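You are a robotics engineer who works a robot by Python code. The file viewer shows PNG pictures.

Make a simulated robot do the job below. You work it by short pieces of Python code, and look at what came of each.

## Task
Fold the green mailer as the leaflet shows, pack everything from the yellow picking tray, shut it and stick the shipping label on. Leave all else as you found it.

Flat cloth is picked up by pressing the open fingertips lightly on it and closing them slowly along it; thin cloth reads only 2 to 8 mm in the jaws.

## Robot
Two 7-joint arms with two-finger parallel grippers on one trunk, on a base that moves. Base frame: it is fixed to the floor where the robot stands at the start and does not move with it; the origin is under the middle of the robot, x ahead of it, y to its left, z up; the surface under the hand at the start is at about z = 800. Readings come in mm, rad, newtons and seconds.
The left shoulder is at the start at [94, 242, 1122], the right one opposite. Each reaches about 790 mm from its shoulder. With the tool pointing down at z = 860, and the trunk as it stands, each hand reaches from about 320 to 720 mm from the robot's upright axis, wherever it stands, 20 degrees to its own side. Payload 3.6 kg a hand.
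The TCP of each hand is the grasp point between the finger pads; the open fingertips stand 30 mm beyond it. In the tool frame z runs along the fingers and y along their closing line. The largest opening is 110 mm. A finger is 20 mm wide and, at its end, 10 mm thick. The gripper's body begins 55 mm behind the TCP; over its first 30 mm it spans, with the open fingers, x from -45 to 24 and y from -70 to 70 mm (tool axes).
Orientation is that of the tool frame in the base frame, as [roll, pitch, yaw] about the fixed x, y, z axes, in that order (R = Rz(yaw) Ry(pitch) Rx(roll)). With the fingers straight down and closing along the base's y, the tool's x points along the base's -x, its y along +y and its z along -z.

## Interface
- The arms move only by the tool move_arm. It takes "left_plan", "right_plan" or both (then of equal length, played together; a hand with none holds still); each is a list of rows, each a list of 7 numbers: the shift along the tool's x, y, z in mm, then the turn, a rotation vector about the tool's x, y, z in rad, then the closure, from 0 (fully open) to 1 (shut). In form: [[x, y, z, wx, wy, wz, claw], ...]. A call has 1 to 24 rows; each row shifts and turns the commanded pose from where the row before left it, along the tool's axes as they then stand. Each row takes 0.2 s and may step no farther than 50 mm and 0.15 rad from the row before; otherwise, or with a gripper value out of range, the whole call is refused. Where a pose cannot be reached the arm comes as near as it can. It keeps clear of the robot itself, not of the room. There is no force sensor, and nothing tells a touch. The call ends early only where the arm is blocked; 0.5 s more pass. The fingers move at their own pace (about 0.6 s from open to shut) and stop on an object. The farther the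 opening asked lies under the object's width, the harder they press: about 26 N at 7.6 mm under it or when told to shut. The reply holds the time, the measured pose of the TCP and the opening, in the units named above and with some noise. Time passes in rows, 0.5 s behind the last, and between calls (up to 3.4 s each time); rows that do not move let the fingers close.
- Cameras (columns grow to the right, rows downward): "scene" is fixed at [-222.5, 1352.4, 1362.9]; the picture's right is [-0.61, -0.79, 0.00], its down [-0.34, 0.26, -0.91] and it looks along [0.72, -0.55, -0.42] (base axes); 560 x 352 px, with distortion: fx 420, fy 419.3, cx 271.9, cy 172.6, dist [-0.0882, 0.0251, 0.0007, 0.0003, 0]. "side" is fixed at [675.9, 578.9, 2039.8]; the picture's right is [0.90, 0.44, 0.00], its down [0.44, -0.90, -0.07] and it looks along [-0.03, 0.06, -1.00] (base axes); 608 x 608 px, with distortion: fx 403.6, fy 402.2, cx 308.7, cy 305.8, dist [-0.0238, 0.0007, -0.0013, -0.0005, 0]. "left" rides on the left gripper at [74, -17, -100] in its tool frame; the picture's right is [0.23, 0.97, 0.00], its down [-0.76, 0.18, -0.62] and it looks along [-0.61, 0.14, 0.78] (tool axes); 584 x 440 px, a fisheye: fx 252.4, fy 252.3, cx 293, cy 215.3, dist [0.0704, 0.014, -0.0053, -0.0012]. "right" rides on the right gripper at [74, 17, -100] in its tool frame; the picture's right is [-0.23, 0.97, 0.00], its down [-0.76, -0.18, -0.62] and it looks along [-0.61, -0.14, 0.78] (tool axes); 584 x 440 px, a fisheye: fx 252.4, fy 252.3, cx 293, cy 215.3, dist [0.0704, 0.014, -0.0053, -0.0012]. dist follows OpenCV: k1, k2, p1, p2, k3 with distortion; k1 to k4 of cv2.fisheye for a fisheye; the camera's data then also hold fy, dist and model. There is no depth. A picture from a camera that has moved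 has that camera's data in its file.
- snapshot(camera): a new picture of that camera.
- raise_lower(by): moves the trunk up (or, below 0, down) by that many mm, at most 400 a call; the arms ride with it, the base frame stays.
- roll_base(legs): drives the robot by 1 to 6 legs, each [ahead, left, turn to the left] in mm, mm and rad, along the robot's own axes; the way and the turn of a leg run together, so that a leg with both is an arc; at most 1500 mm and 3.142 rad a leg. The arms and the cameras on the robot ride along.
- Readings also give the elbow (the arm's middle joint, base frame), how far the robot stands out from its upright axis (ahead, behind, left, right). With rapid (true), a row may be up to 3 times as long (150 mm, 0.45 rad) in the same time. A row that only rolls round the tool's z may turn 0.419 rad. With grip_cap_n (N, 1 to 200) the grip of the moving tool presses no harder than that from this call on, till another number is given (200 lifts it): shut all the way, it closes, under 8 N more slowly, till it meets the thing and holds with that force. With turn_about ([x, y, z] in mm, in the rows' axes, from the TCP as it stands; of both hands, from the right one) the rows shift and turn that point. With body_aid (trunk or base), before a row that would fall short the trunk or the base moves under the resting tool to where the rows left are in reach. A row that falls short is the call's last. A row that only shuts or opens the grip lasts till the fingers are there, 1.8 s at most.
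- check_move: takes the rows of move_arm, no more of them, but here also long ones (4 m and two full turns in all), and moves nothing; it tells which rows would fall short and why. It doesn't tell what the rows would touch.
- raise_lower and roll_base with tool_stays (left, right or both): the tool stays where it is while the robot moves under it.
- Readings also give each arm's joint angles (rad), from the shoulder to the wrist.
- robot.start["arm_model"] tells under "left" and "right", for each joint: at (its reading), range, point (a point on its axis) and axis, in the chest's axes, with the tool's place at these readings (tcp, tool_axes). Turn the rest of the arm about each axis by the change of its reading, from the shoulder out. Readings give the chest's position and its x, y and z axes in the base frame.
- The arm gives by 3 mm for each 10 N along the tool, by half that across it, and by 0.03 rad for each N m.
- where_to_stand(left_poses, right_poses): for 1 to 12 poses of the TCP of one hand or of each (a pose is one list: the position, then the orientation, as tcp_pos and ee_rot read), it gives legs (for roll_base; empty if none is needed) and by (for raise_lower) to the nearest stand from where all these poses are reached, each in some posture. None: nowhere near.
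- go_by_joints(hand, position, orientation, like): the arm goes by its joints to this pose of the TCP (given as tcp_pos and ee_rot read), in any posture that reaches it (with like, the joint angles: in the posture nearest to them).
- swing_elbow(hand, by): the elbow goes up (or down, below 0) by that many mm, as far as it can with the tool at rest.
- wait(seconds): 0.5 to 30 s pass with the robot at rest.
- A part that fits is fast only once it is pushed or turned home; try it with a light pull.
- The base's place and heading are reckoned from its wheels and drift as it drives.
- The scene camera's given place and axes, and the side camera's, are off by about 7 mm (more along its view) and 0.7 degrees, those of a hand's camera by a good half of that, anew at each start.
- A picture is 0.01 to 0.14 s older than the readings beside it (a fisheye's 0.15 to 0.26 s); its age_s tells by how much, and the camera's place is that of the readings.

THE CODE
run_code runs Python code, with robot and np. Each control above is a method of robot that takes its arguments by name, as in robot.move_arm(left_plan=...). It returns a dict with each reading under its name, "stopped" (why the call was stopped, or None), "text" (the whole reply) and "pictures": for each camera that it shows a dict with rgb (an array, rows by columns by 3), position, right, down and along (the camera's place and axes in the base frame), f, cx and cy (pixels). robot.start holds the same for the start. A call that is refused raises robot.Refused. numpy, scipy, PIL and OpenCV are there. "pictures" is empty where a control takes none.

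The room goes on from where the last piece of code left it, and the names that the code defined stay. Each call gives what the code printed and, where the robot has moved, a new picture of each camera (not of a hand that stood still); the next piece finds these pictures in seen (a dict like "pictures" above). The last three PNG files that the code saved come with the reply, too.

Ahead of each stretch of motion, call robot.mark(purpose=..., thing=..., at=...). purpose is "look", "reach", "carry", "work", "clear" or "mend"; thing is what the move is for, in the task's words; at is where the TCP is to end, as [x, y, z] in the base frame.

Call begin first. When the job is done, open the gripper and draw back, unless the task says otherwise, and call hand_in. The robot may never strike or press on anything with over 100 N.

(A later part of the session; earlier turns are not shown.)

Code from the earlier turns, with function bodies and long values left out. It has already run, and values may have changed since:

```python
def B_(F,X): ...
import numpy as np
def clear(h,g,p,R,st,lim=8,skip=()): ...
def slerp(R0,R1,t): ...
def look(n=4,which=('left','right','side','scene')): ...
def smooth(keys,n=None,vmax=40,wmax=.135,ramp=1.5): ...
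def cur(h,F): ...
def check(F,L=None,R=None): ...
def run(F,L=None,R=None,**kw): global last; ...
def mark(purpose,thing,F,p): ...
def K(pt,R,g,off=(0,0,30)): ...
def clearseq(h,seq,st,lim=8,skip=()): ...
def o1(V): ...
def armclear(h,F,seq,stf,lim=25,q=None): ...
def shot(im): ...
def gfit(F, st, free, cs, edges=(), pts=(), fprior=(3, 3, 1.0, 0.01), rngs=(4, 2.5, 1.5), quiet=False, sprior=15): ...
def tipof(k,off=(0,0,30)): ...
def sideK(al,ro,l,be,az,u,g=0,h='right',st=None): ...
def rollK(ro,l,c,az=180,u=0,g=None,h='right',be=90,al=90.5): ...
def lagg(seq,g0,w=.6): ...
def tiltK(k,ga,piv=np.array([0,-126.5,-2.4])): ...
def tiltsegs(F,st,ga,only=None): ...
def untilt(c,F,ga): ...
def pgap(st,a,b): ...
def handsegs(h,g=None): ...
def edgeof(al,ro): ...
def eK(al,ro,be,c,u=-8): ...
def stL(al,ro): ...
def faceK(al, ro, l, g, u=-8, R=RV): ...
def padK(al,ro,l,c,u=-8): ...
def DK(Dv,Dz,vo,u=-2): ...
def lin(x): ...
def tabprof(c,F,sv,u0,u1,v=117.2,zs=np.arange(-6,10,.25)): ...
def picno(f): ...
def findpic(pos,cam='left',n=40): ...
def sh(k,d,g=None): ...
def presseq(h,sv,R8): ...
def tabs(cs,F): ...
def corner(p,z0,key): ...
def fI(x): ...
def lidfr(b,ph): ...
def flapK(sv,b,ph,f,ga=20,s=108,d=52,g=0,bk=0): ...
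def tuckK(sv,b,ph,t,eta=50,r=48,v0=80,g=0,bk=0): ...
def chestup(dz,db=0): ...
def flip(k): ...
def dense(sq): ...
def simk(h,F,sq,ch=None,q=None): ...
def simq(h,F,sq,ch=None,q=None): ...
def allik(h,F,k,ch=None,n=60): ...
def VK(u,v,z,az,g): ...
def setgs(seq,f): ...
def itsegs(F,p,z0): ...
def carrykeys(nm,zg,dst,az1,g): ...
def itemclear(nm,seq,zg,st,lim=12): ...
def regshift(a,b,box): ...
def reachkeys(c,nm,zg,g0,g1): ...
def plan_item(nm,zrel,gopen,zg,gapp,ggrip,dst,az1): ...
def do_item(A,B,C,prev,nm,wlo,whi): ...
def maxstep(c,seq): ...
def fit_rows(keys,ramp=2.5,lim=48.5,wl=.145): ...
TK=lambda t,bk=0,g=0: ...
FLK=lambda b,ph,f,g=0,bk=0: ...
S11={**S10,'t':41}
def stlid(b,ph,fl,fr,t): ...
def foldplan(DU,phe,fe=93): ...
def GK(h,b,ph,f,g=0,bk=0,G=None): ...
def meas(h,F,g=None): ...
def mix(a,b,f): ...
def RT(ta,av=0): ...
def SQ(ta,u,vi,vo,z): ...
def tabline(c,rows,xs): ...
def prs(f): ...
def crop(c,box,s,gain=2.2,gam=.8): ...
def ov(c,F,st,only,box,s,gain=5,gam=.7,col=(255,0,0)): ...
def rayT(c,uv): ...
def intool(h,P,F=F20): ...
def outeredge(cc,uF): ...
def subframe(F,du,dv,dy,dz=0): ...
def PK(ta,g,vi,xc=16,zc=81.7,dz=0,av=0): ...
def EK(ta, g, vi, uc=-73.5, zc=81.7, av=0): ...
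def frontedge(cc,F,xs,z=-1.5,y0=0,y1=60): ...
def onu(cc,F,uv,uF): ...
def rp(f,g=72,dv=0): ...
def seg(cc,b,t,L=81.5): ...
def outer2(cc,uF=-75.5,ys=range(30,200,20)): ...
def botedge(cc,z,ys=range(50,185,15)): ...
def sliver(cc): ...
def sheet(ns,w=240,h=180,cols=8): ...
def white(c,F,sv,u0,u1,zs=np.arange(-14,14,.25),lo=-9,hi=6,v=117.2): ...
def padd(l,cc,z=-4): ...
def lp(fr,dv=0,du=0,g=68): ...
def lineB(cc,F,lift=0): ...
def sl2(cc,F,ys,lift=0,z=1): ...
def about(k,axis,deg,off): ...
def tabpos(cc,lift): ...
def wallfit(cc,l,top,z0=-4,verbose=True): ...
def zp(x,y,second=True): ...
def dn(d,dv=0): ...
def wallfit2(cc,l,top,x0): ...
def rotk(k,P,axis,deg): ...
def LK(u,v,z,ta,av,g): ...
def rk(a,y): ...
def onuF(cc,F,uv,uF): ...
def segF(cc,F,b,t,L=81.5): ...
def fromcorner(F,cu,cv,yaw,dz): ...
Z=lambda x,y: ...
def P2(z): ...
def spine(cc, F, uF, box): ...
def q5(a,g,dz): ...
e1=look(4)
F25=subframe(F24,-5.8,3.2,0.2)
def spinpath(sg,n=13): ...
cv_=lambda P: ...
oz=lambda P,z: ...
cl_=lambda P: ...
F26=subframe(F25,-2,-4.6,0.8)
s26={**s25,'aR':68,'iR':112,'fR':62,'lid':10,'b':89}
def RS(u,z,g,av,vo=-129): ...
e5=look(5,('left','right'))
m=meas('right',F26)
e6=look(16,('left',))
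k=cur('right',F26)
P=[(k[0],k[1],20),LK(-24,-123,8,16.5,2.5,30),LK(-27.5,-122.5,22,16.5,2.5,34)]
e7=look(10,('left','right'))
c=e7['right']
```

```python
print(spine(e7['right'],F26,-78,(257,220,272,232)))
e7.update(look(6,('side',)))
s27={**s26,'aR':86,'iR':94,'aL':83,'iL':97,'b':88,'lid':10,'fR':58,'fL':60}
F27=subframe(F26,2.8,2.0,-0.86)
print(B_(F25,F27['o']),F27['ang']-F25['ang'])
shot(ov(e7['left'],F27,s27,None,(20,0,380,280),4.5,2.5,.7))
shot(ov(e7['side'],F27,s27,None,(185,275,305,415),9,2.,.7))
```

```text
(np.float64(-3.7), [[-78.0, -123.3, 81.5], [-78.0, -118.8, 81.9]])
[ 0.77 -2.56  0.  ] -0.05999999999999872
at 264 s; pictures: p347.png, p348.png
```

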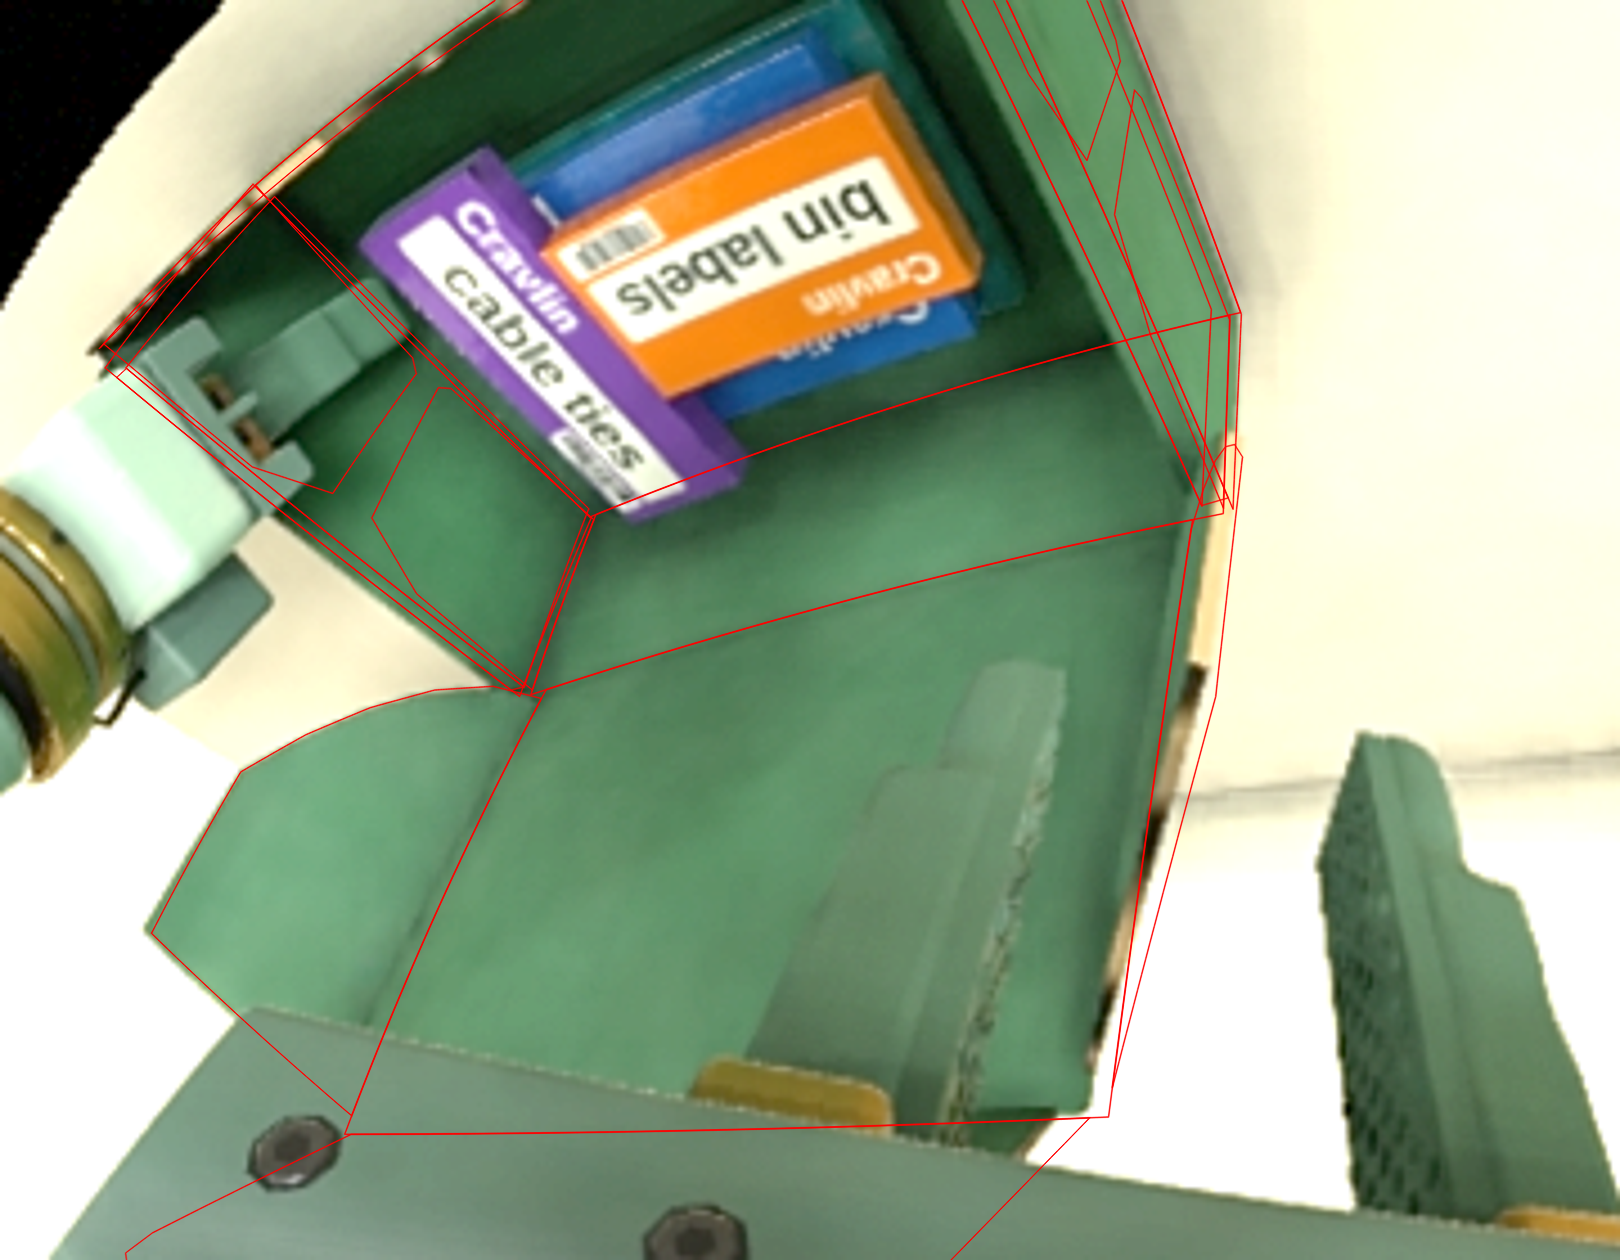

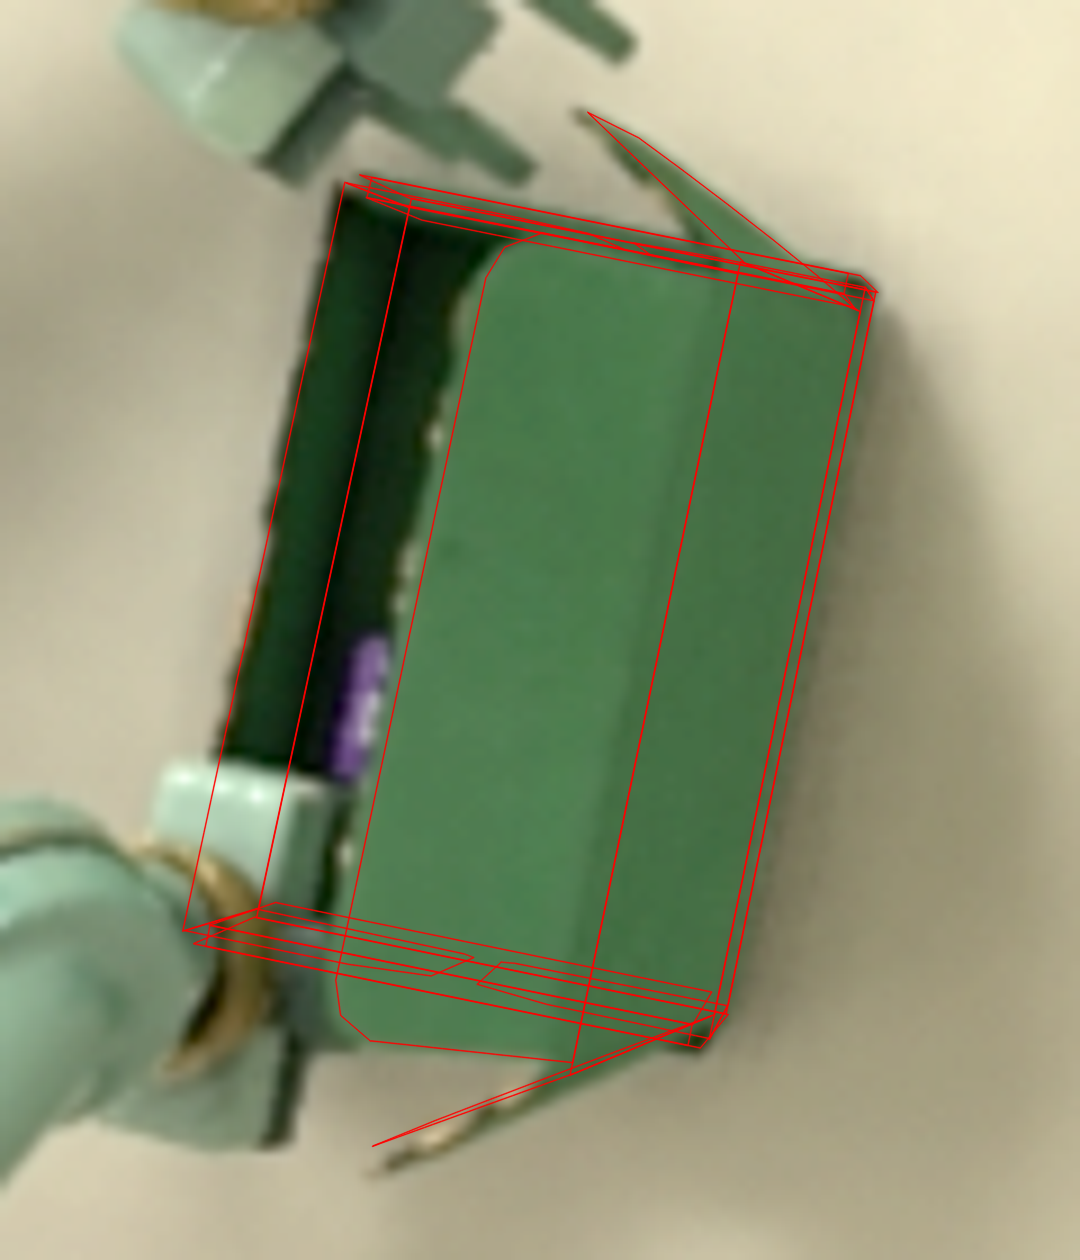

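```python
s27.update(fR=53,fL=61,lid=12,b=89)
ed=[('left','f',(80.2,-115),(80.2,-20),1),('left','fR',(71.3,73),(71.3,128),1),('left','fR',(71.3,128),(25,145),1),('left','fR',(47,35),(71.3,73),1),('left','fL',(71.3,73),(71.3,128),1),('left','sL',(0,-10),(0,80),1),('left','lid',(0,-100),(0,100),0),('left','lid',(159.5,85),(159.5,114),1),
('side','f',(80.2,-50),(80.2,110),1),('side','lid',(0,-114),(0,114),1),('side','lid',(159.5,-110),(159.5,110),0),('side','t',(75.5,-40),(75.5,90),1),('side','fR',(71.3,128),(0,154),1),('side','fL',(47,35),(71.3,73),1)]
F28,s28=gfit(F27,s27,['f','b','lid','fR','fL','t'],e7,ed,fprior=(3,3,1,.01),rngs=(5,3,2))
print(B_(F27,F28['o']),F28['ang']-F27['ang'])
shot(ov(e7['left'],F28,s28,None,(20,0,380,280),4.5,2.5,.7))
shot(ov(e7['side'],F28,s28,None,(185,275,305,415),9,2.,.7))
shot(ov(e7['right'],F28,s28,None,(180,20,584,300),4,2.5,.7))
```

```text
{'f': 89.0, 'b': 83.5, 'lid': 17.1, 'fR': 52.3, 'fL': 62.0, 't': 36.6} dF [-3.47 -1.4  -0.42 -0.  ] n [3, 8, 3, 6, 8, 13, 24, 23, 24, 9, 16, 6] med 0.17 ptres []
[-3.47 -1.4  -0.  ] -0.41623911462372654
at 264 s; pictures: p349.png, p350.png, p351.png
```

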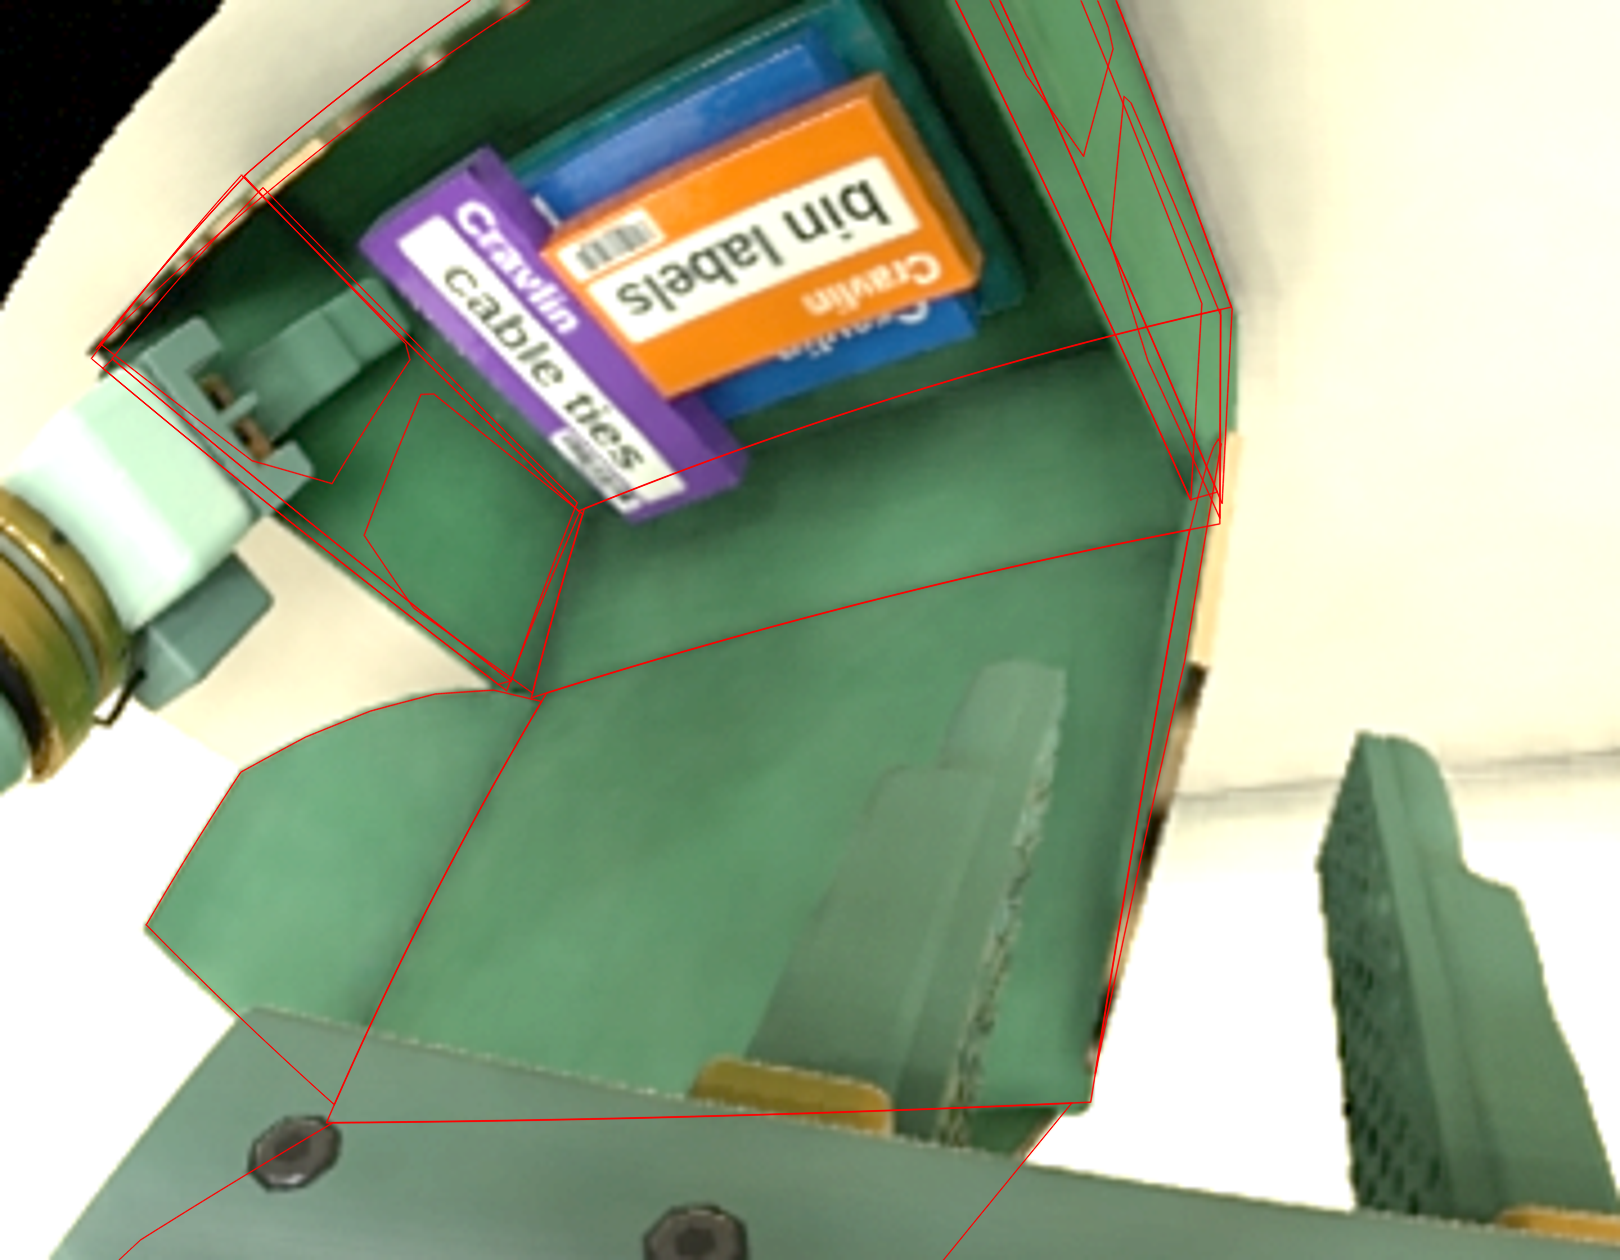

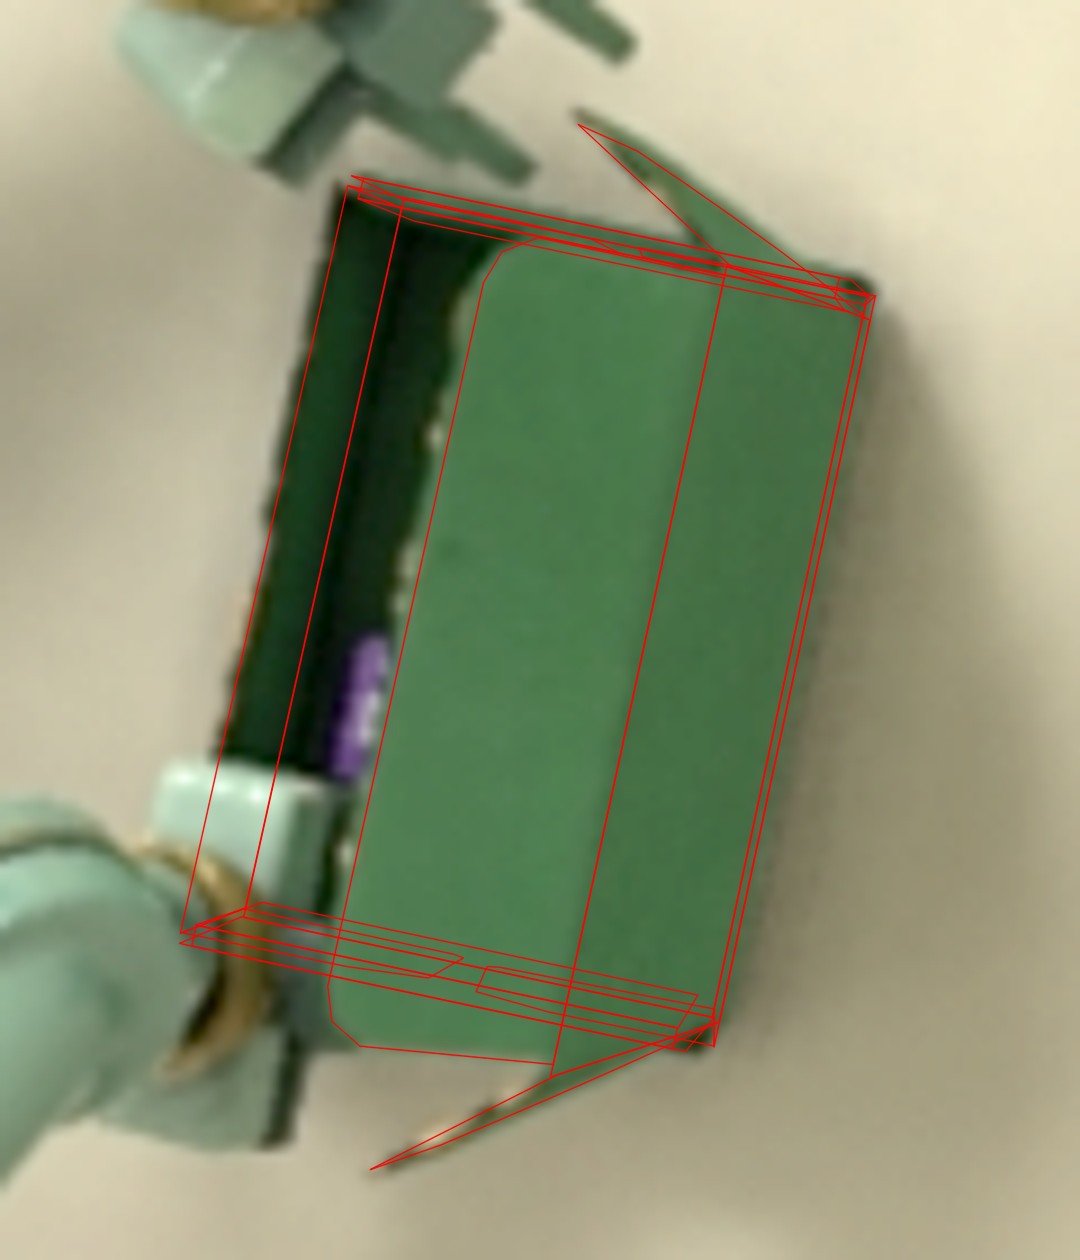

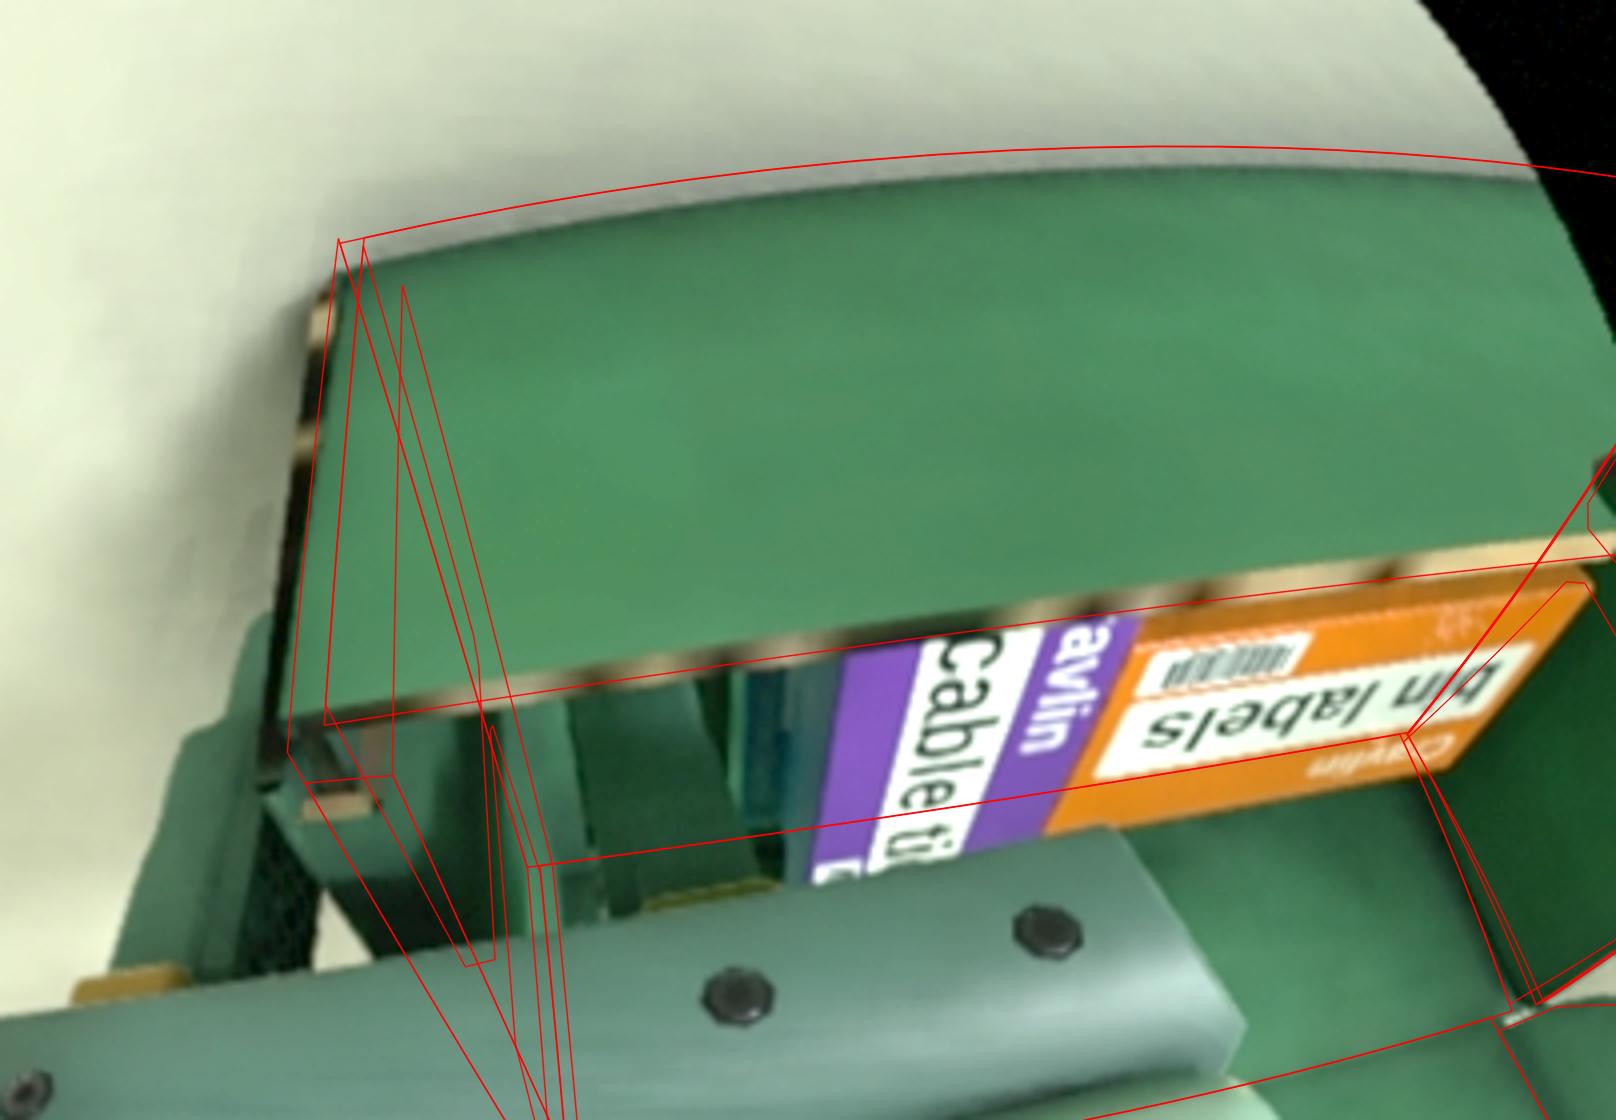

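```python
F28,s28=gfit(F27,s27,['f','b','lid','fR','fL','t'],e7,ed,fprior=(.3,.7,.15,.01),rngs=(5,3,2))
b28=s28['b']; ph28=s28['lid']+b28-90; print(ph28,B_(F27,F28['o']))
S11.update(aL=84,iL=96,aR=86,iR=94,sR=90,f=86)
for ga,s_,d_ in ((20,107,55),(25,108,56),(30,110,57)):
    for h,sv,f0 in (('left',1,62),('right',-1,52)):
        FK=lambda ph,f,g=0,bk=0: flapK(sv,88,ph,f,ga=ga,s=s_,d=d_,g=g,bk=bk)
        sq=[cur(h,F28),FK(10.5,f0,30,40),FK(10.5,f0),FK(10.5,94)]+[FK(p,94) for p in (20,30,35,40,45,50)]
        o,q=simq(h,F28,sq); print(ga,h,o,q.round(2))
    print('  ',clear('left',2.3,*flapK(1,88,45,94,ga=ga,s=s_,d=d_)[:2],stlid(88,45,94,94,42),12,skip=('fL',)))
```

```text
{'f': 86.8, 'b': 86.1, 'lid': 14.5, 'fR': 53.3, 'fL': 61.9, 't': 36.4} dF [-0.04 -1.47 -0.24 -0.  ] n [2, 8, 3, 6, 8, 13, 24, 23, 24, 9, 16, 6] med 0.18 ptres []
10.603552902951833 [-0.04 -1.47 -0.  ]
20 left 1:q4 0.66 | 2:q4 0.72 | 3:q4 0.67 | 4:q4 0.47 | 5:q4 0.32 | 6:q4 0.27 | 7:q4 0.24 | 8:q4 0.23 | 9:q4 0.24 [ 1.12  0.85 -1.39  2.27  0.34 -1.69  2.05]
20 right 1:q7 0.13 | 2:q7 0.15 | 3:q3 0.55 | 4:q5 0.50 | 5:q5 0.22 | 6:q5 0.11 | 7:q5 0.01 | 8:q5 0.00 | 9:E10 [ 2.35 -0.33 -2.57  2.01 -2.86  1.56 -0.75]
   ['t:motor:-7']
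25 left 1:q4 0.58 | 2:q4 0.65 | 3:q4 0.59 | 4:q4 0.41 | 5:q4 0.28 | 6:q4 0.24 | 7:q4 0.23 | 8:q4 0.23 | 9:q4 0.26 [ 1.03  0.84 -1.36  2.26  0.17 -1.66  2.05]
25 right 1:q7 0.25 | 2:q7 0.27 | 3:q3 0.54 | 4:q5 0.38 | 5:q5 0.12 | 6:q5 0.03 | 7:q5 0.00 | 8:E7 | 9:E19 [ 2.34 -0.4  -2.57  2.   -2.86  1.66 -0.76]
   ['t:motor:1']
30 left 1:q4 0.50 | 2:q4 0.58 | 3:q4 0.52 | 4:q4 0.36 | 5:q4 0.25 | 6:q4 0.22 | 7:q4 0.22 | 8:q4 0.24 | 9:q4 0.28 [ 0.94  0.83 -1.33  2.24 -0.   -1.63  2.06]
30 right 1:q7 0.38 | 2:q7 0.40 | 3:q5 0.52 | 4:q5 0.27 | 5:q5 0.04 | 6:q5 0.00 | 7:E4 | 8:E15 | 9:E23 [ 2.34 -0.4  -2.57  1.98 -2.86  1.7  -0.78]
   ['t:motor:9']
at 264 s; pictures: none, as the robot has not moved
```

```python
GG=dict(ga=20,s=100,d=60)
FK=lambda sv,ph,f,g=0,bk=0,b=None: flapK(sv,b or b28,ph,f,g=g,bk=bk,**GG)
s28.update(t=39)
r0=cur('right',F28); r1=sh(r0,-r0[1][:,2]*72+[0,-1,0],34)
rp=FK(-1,ph28,58,34,48)
r2=K([-42,-142,172],slerp(r1[1],rp[1],.7),34)
Rq=fit_rows([r0,r1,r2,rp],ramp=2)
print([tipof(k).tolist() for k in Rq])
clearseq('right',Rq,s28,8); print(simq('right',F28,[r0]+Rq)[0]); armclear('right',F28,Rq,s28)
for f in (62,70,80,88,94): print(f,clear('left',2.3,*FK(1,ph28,f)[:2],stlid(b28,ph28,f,f,42),12,skip=('fL',)))
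check(F28,None,Rq+[FK(-1,ph28,58),FK(-1,ph28,94)]+[FK(-1,p,94) for p in (20,30,35,38,41,44,47)])
```

```text
[[-32.3, -122.9, 34.0], [-44.2, -122.1, 67.6], [-47.7, -122.2, 102.9], [-45.9, -127.3, 129.9], [-43.7, -136.0, 154.1], [-38.1, -144.6, 180.8], [-13.3, -151.9, 202.4], [-3.6, -154.5, 209.7]]
1:q3 0.45 | 2:q3 0.53 | 3:q3 0.58 | 4:q3 0.60 | 5:q3 0.61 | 6:q7 0.52 | 7:q7 0.34 | 8:q7 0.28
62 []
70 ['t:motor:9']
80 ['t:motor:5']
88 ['t:motor:2']
94 ['t:motor:-1']
right 17 rows, max step 48.0 0.628
right hand would fall short: row 17 (row 17: joint 3, 5 at its end (1 is at the shoulder); short by 6.0 mm and 0.035 rad; another posture of the arm reaches the last pose; with body_aid the robot looks for a place from which the rows are in reach)
at 264 s; pictures: scene, side
```

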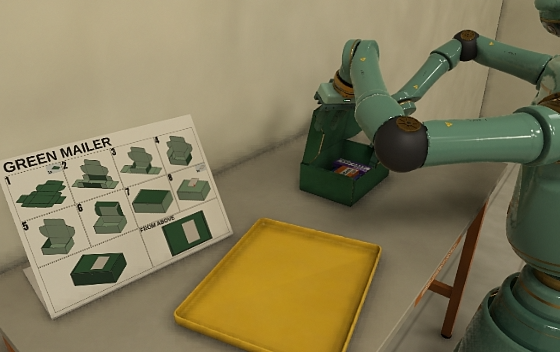

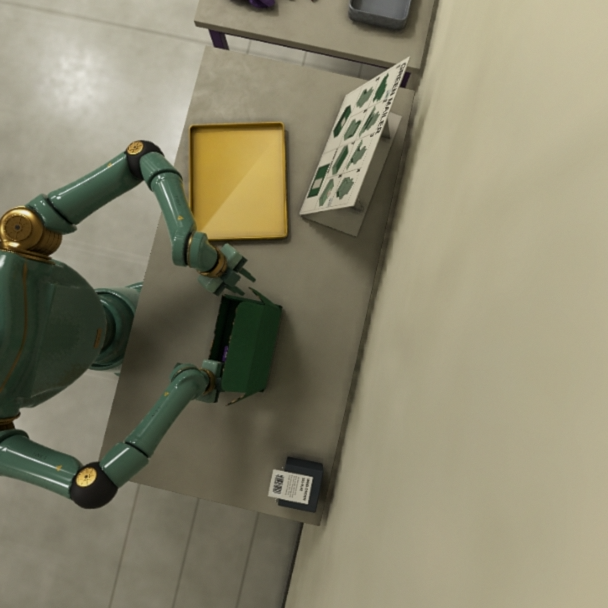

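```python
GG=dict(ga=21,s=98,d=61)
rp=FK(-1,ph28,58,34,50)
Rq=fit_rows([r0,r1,r2,rp],ramp=2)
clearseq('right',Rq,s28,8)
mark('reach','right lid flap',F28,rp[0])
run(F28,None,Rq)
e8=look(5,('left','right','side'))
shot(ov(e8['right'],F28,s28,None,(200,0,584,290),4.5,2.5,.7))
shot(ov(e8['left'],F28,s28,None,(20,0,380,280),4.5,2.5,.7))
```

```text
left tip [ -2.1 151.2 213.2] err [-1.  -0.4 -0.2] [-0.2 -0.2  0.3] gap 33.9 q [ 1.66  0.88 -1.16  1.84  1.86 -1.77  0.94] elb [-287.  393.  311.]
right tip [  -6.  -155.5  207.4] err [-0.3  0.2 -1.5] [-0.  -0.1  0.5] gap 33.6 q [ 2.4   0.46 -2.14  1.82 -1.79  1.01 -2.65] elb [-255. -434.  483.]
t 266.5 chest [33.4, 273.7, 1127.3]
at 266 s; pictures: scene, right, side, p352.png, p353.png
```

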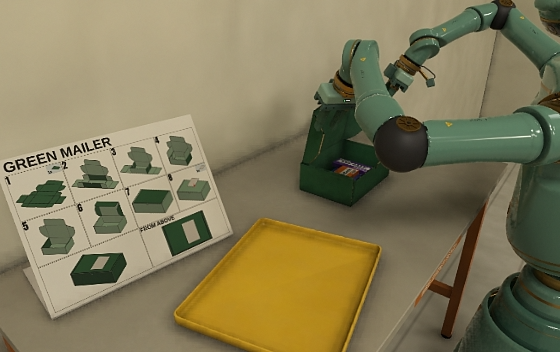

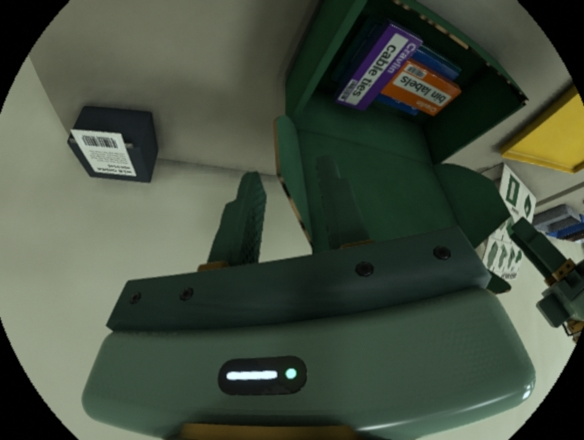

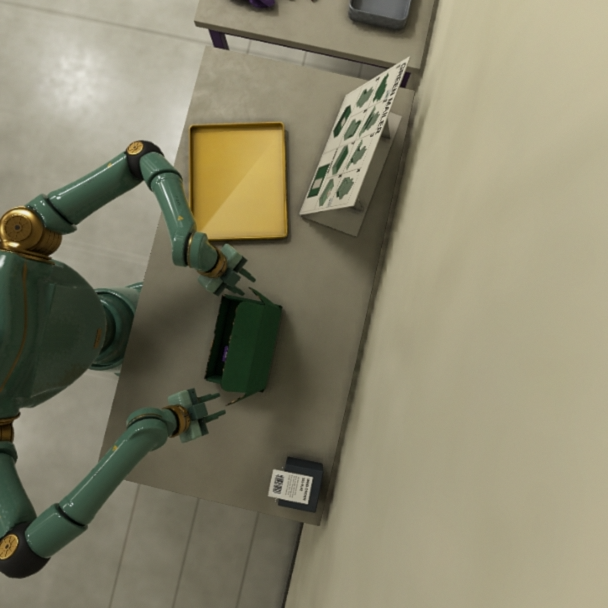

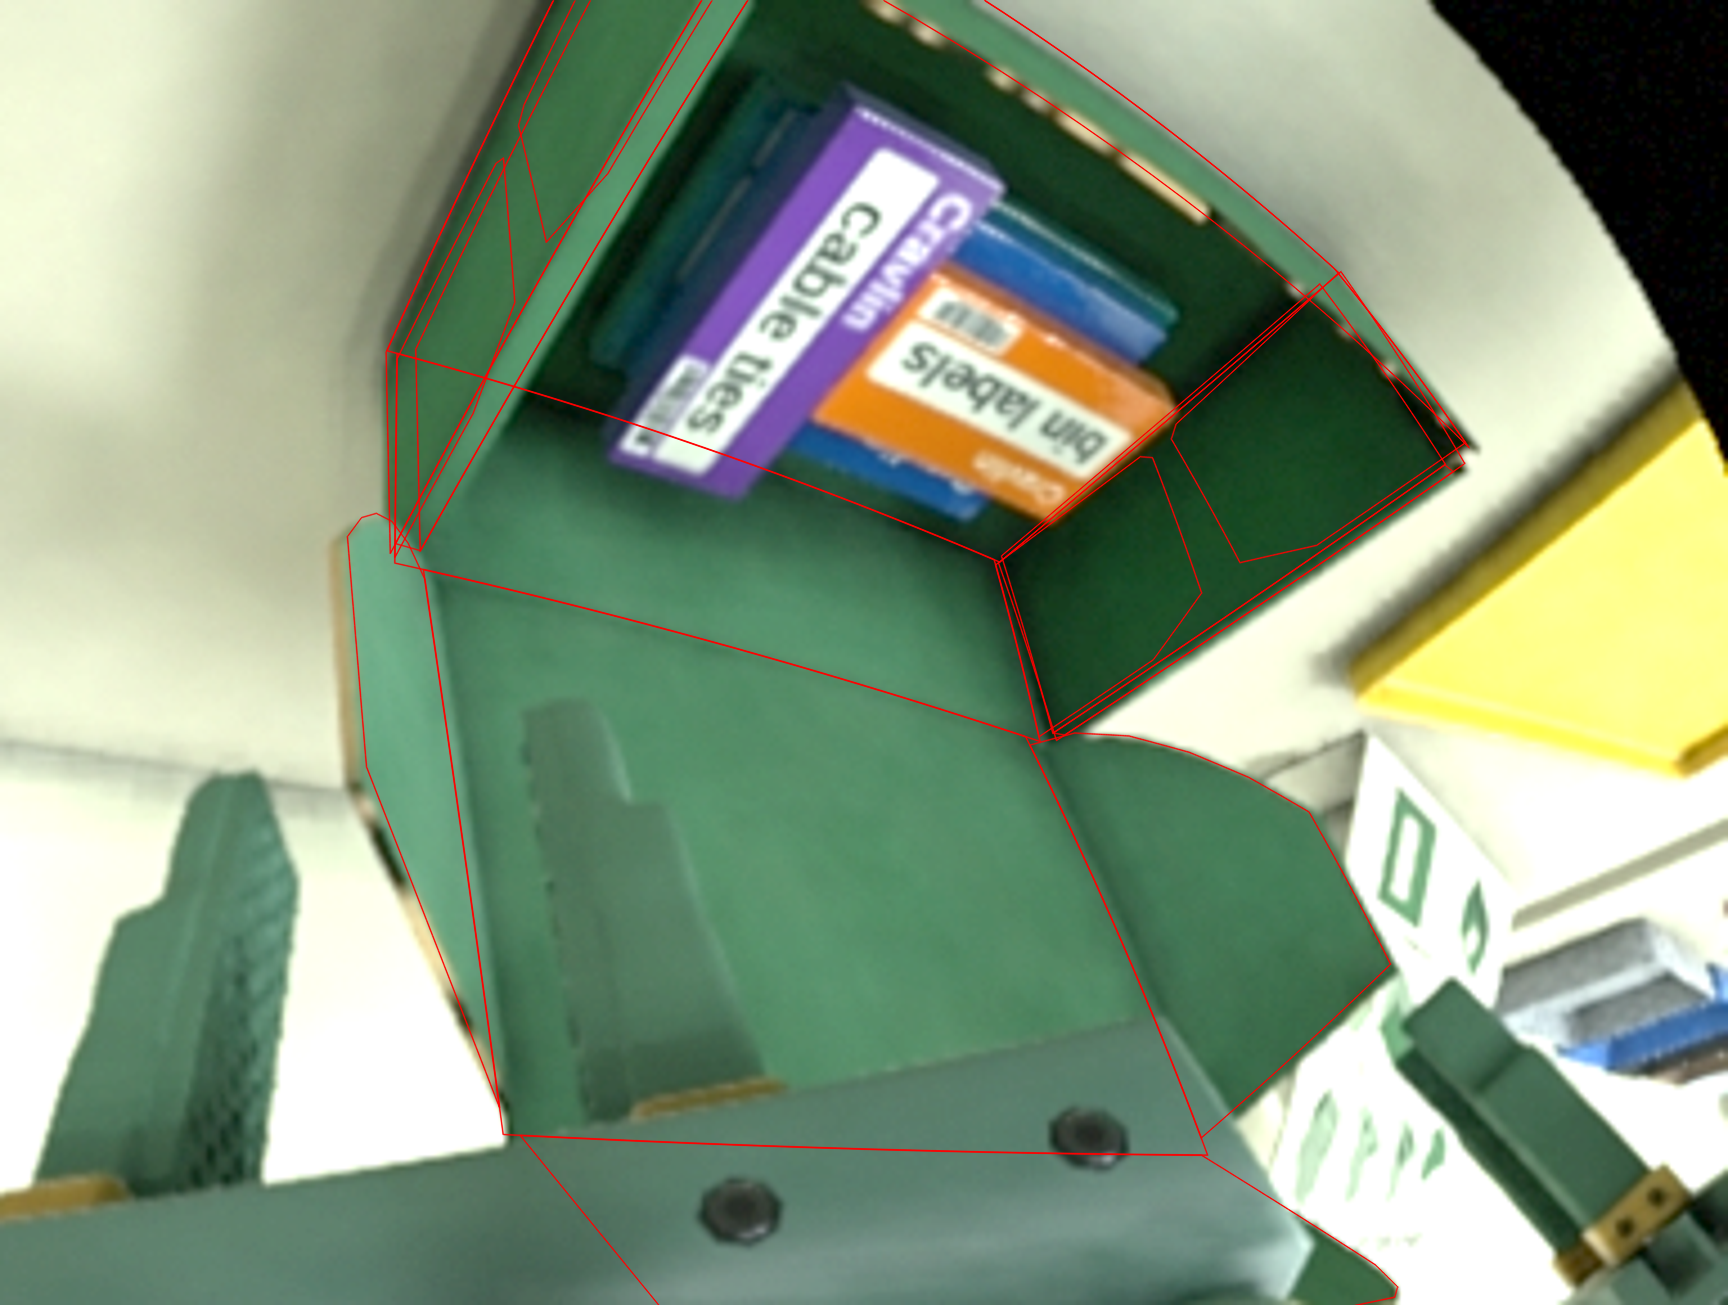

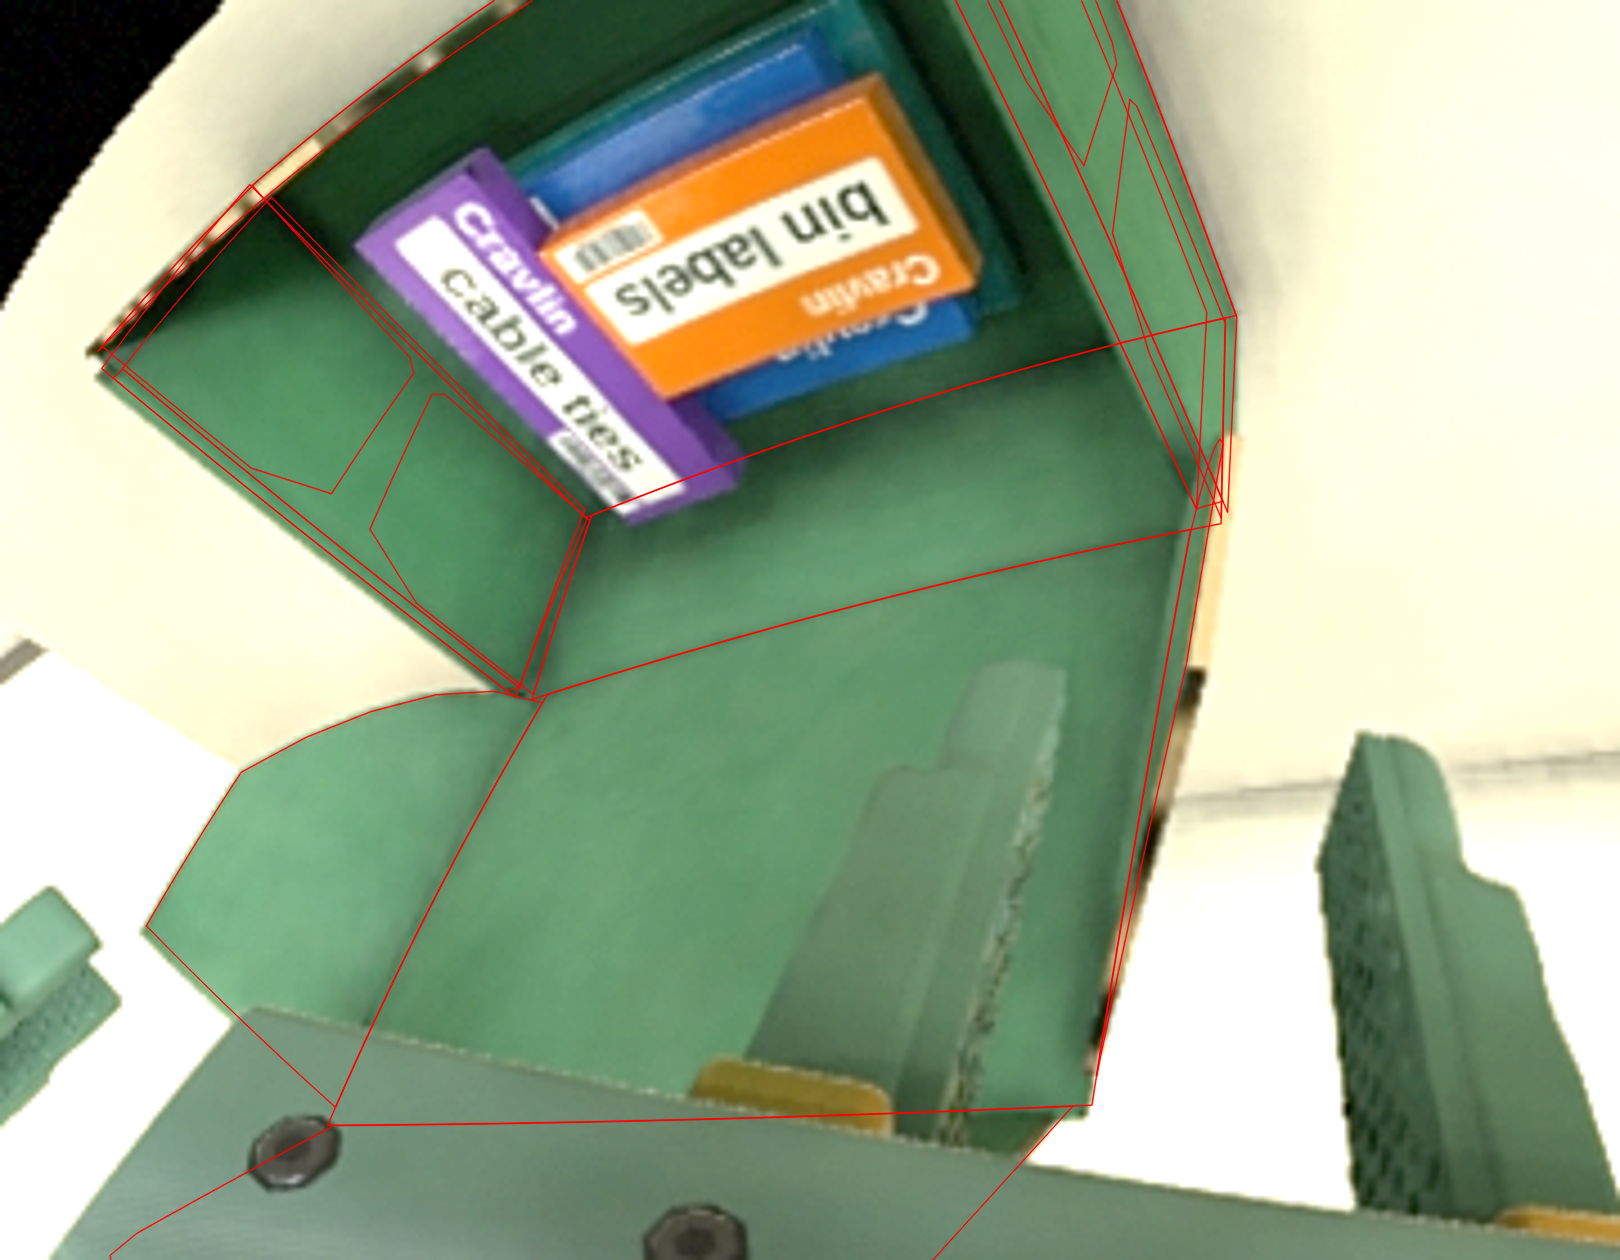

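```python
l0=cur('left',F28); r0=cur('right',F28)
fl,fr=61,53.5
Lq=smooth([l0,FK(1,ph28,fl,30,24),FK(1,ph28,fl,16,0)],n=4,ramp=1.5); Rq=smooth([r0,FK(-1,ph28,fr+1,30,24),FK(-1,ph28,fr,16,0)],n=4,ramp=1.5)
Lq=setgs(Lq,lambda i,g:[34,34,26,18][i])+[FK(1,ph28,fl,0)]; Rq=setgs(Rq,lambda i,g:[34,34,26,18][i])+[FK(-1,ph28,fr,0)]
s28.update(fL=61,fR=52)
clearseq('left',Lq[:-1],s28,4); clearseq('right',Rq[:-1],s28,4)
print(maxstep(l0,Lq),maxstep(r0,Rq))
mark('reach','lid flaps',F28,Lq[-1][0])
run(F28,Lq,Rq)
e9=look(3,('left','right'))
shot(ov(e9['right'],F28,s28,None,(200,0,584,290),4.5,2.5,.7))
shot(ov(e9['left'],F28,s28,None,(20,0,380,280),4.5,2.5,.7))
```

```text
(np.float64(19.547348974732902), np.float64(0.022745774450556276)) (np.float64(18.92903123170363), np.float64(0.043676132280753135))
left tip [ 16.7 143.1 165.7] err [ 0.3 -0.5  0.1] [ 0.  -0.1  0.2] gap 2.4 q [ 1.54  0.85 -1.16  1.81  1.68 -1.64  0.87] elb [-288.  384.  285.]
right tip [  18.9 -149.8  164.5] err [-1.5  0.4 -1.8] [0.  0.3 0.3] gap 2.2 q [ 2.28  0.42 -2.15  1.71 -1.8   0.93 -2.73] elb [-239. -425.  453.]
t 268.2 chest [33.3, 273.8, 1127.3]
at 268 s; pictures: scene, right, left, side, p354.png, p355.png
```

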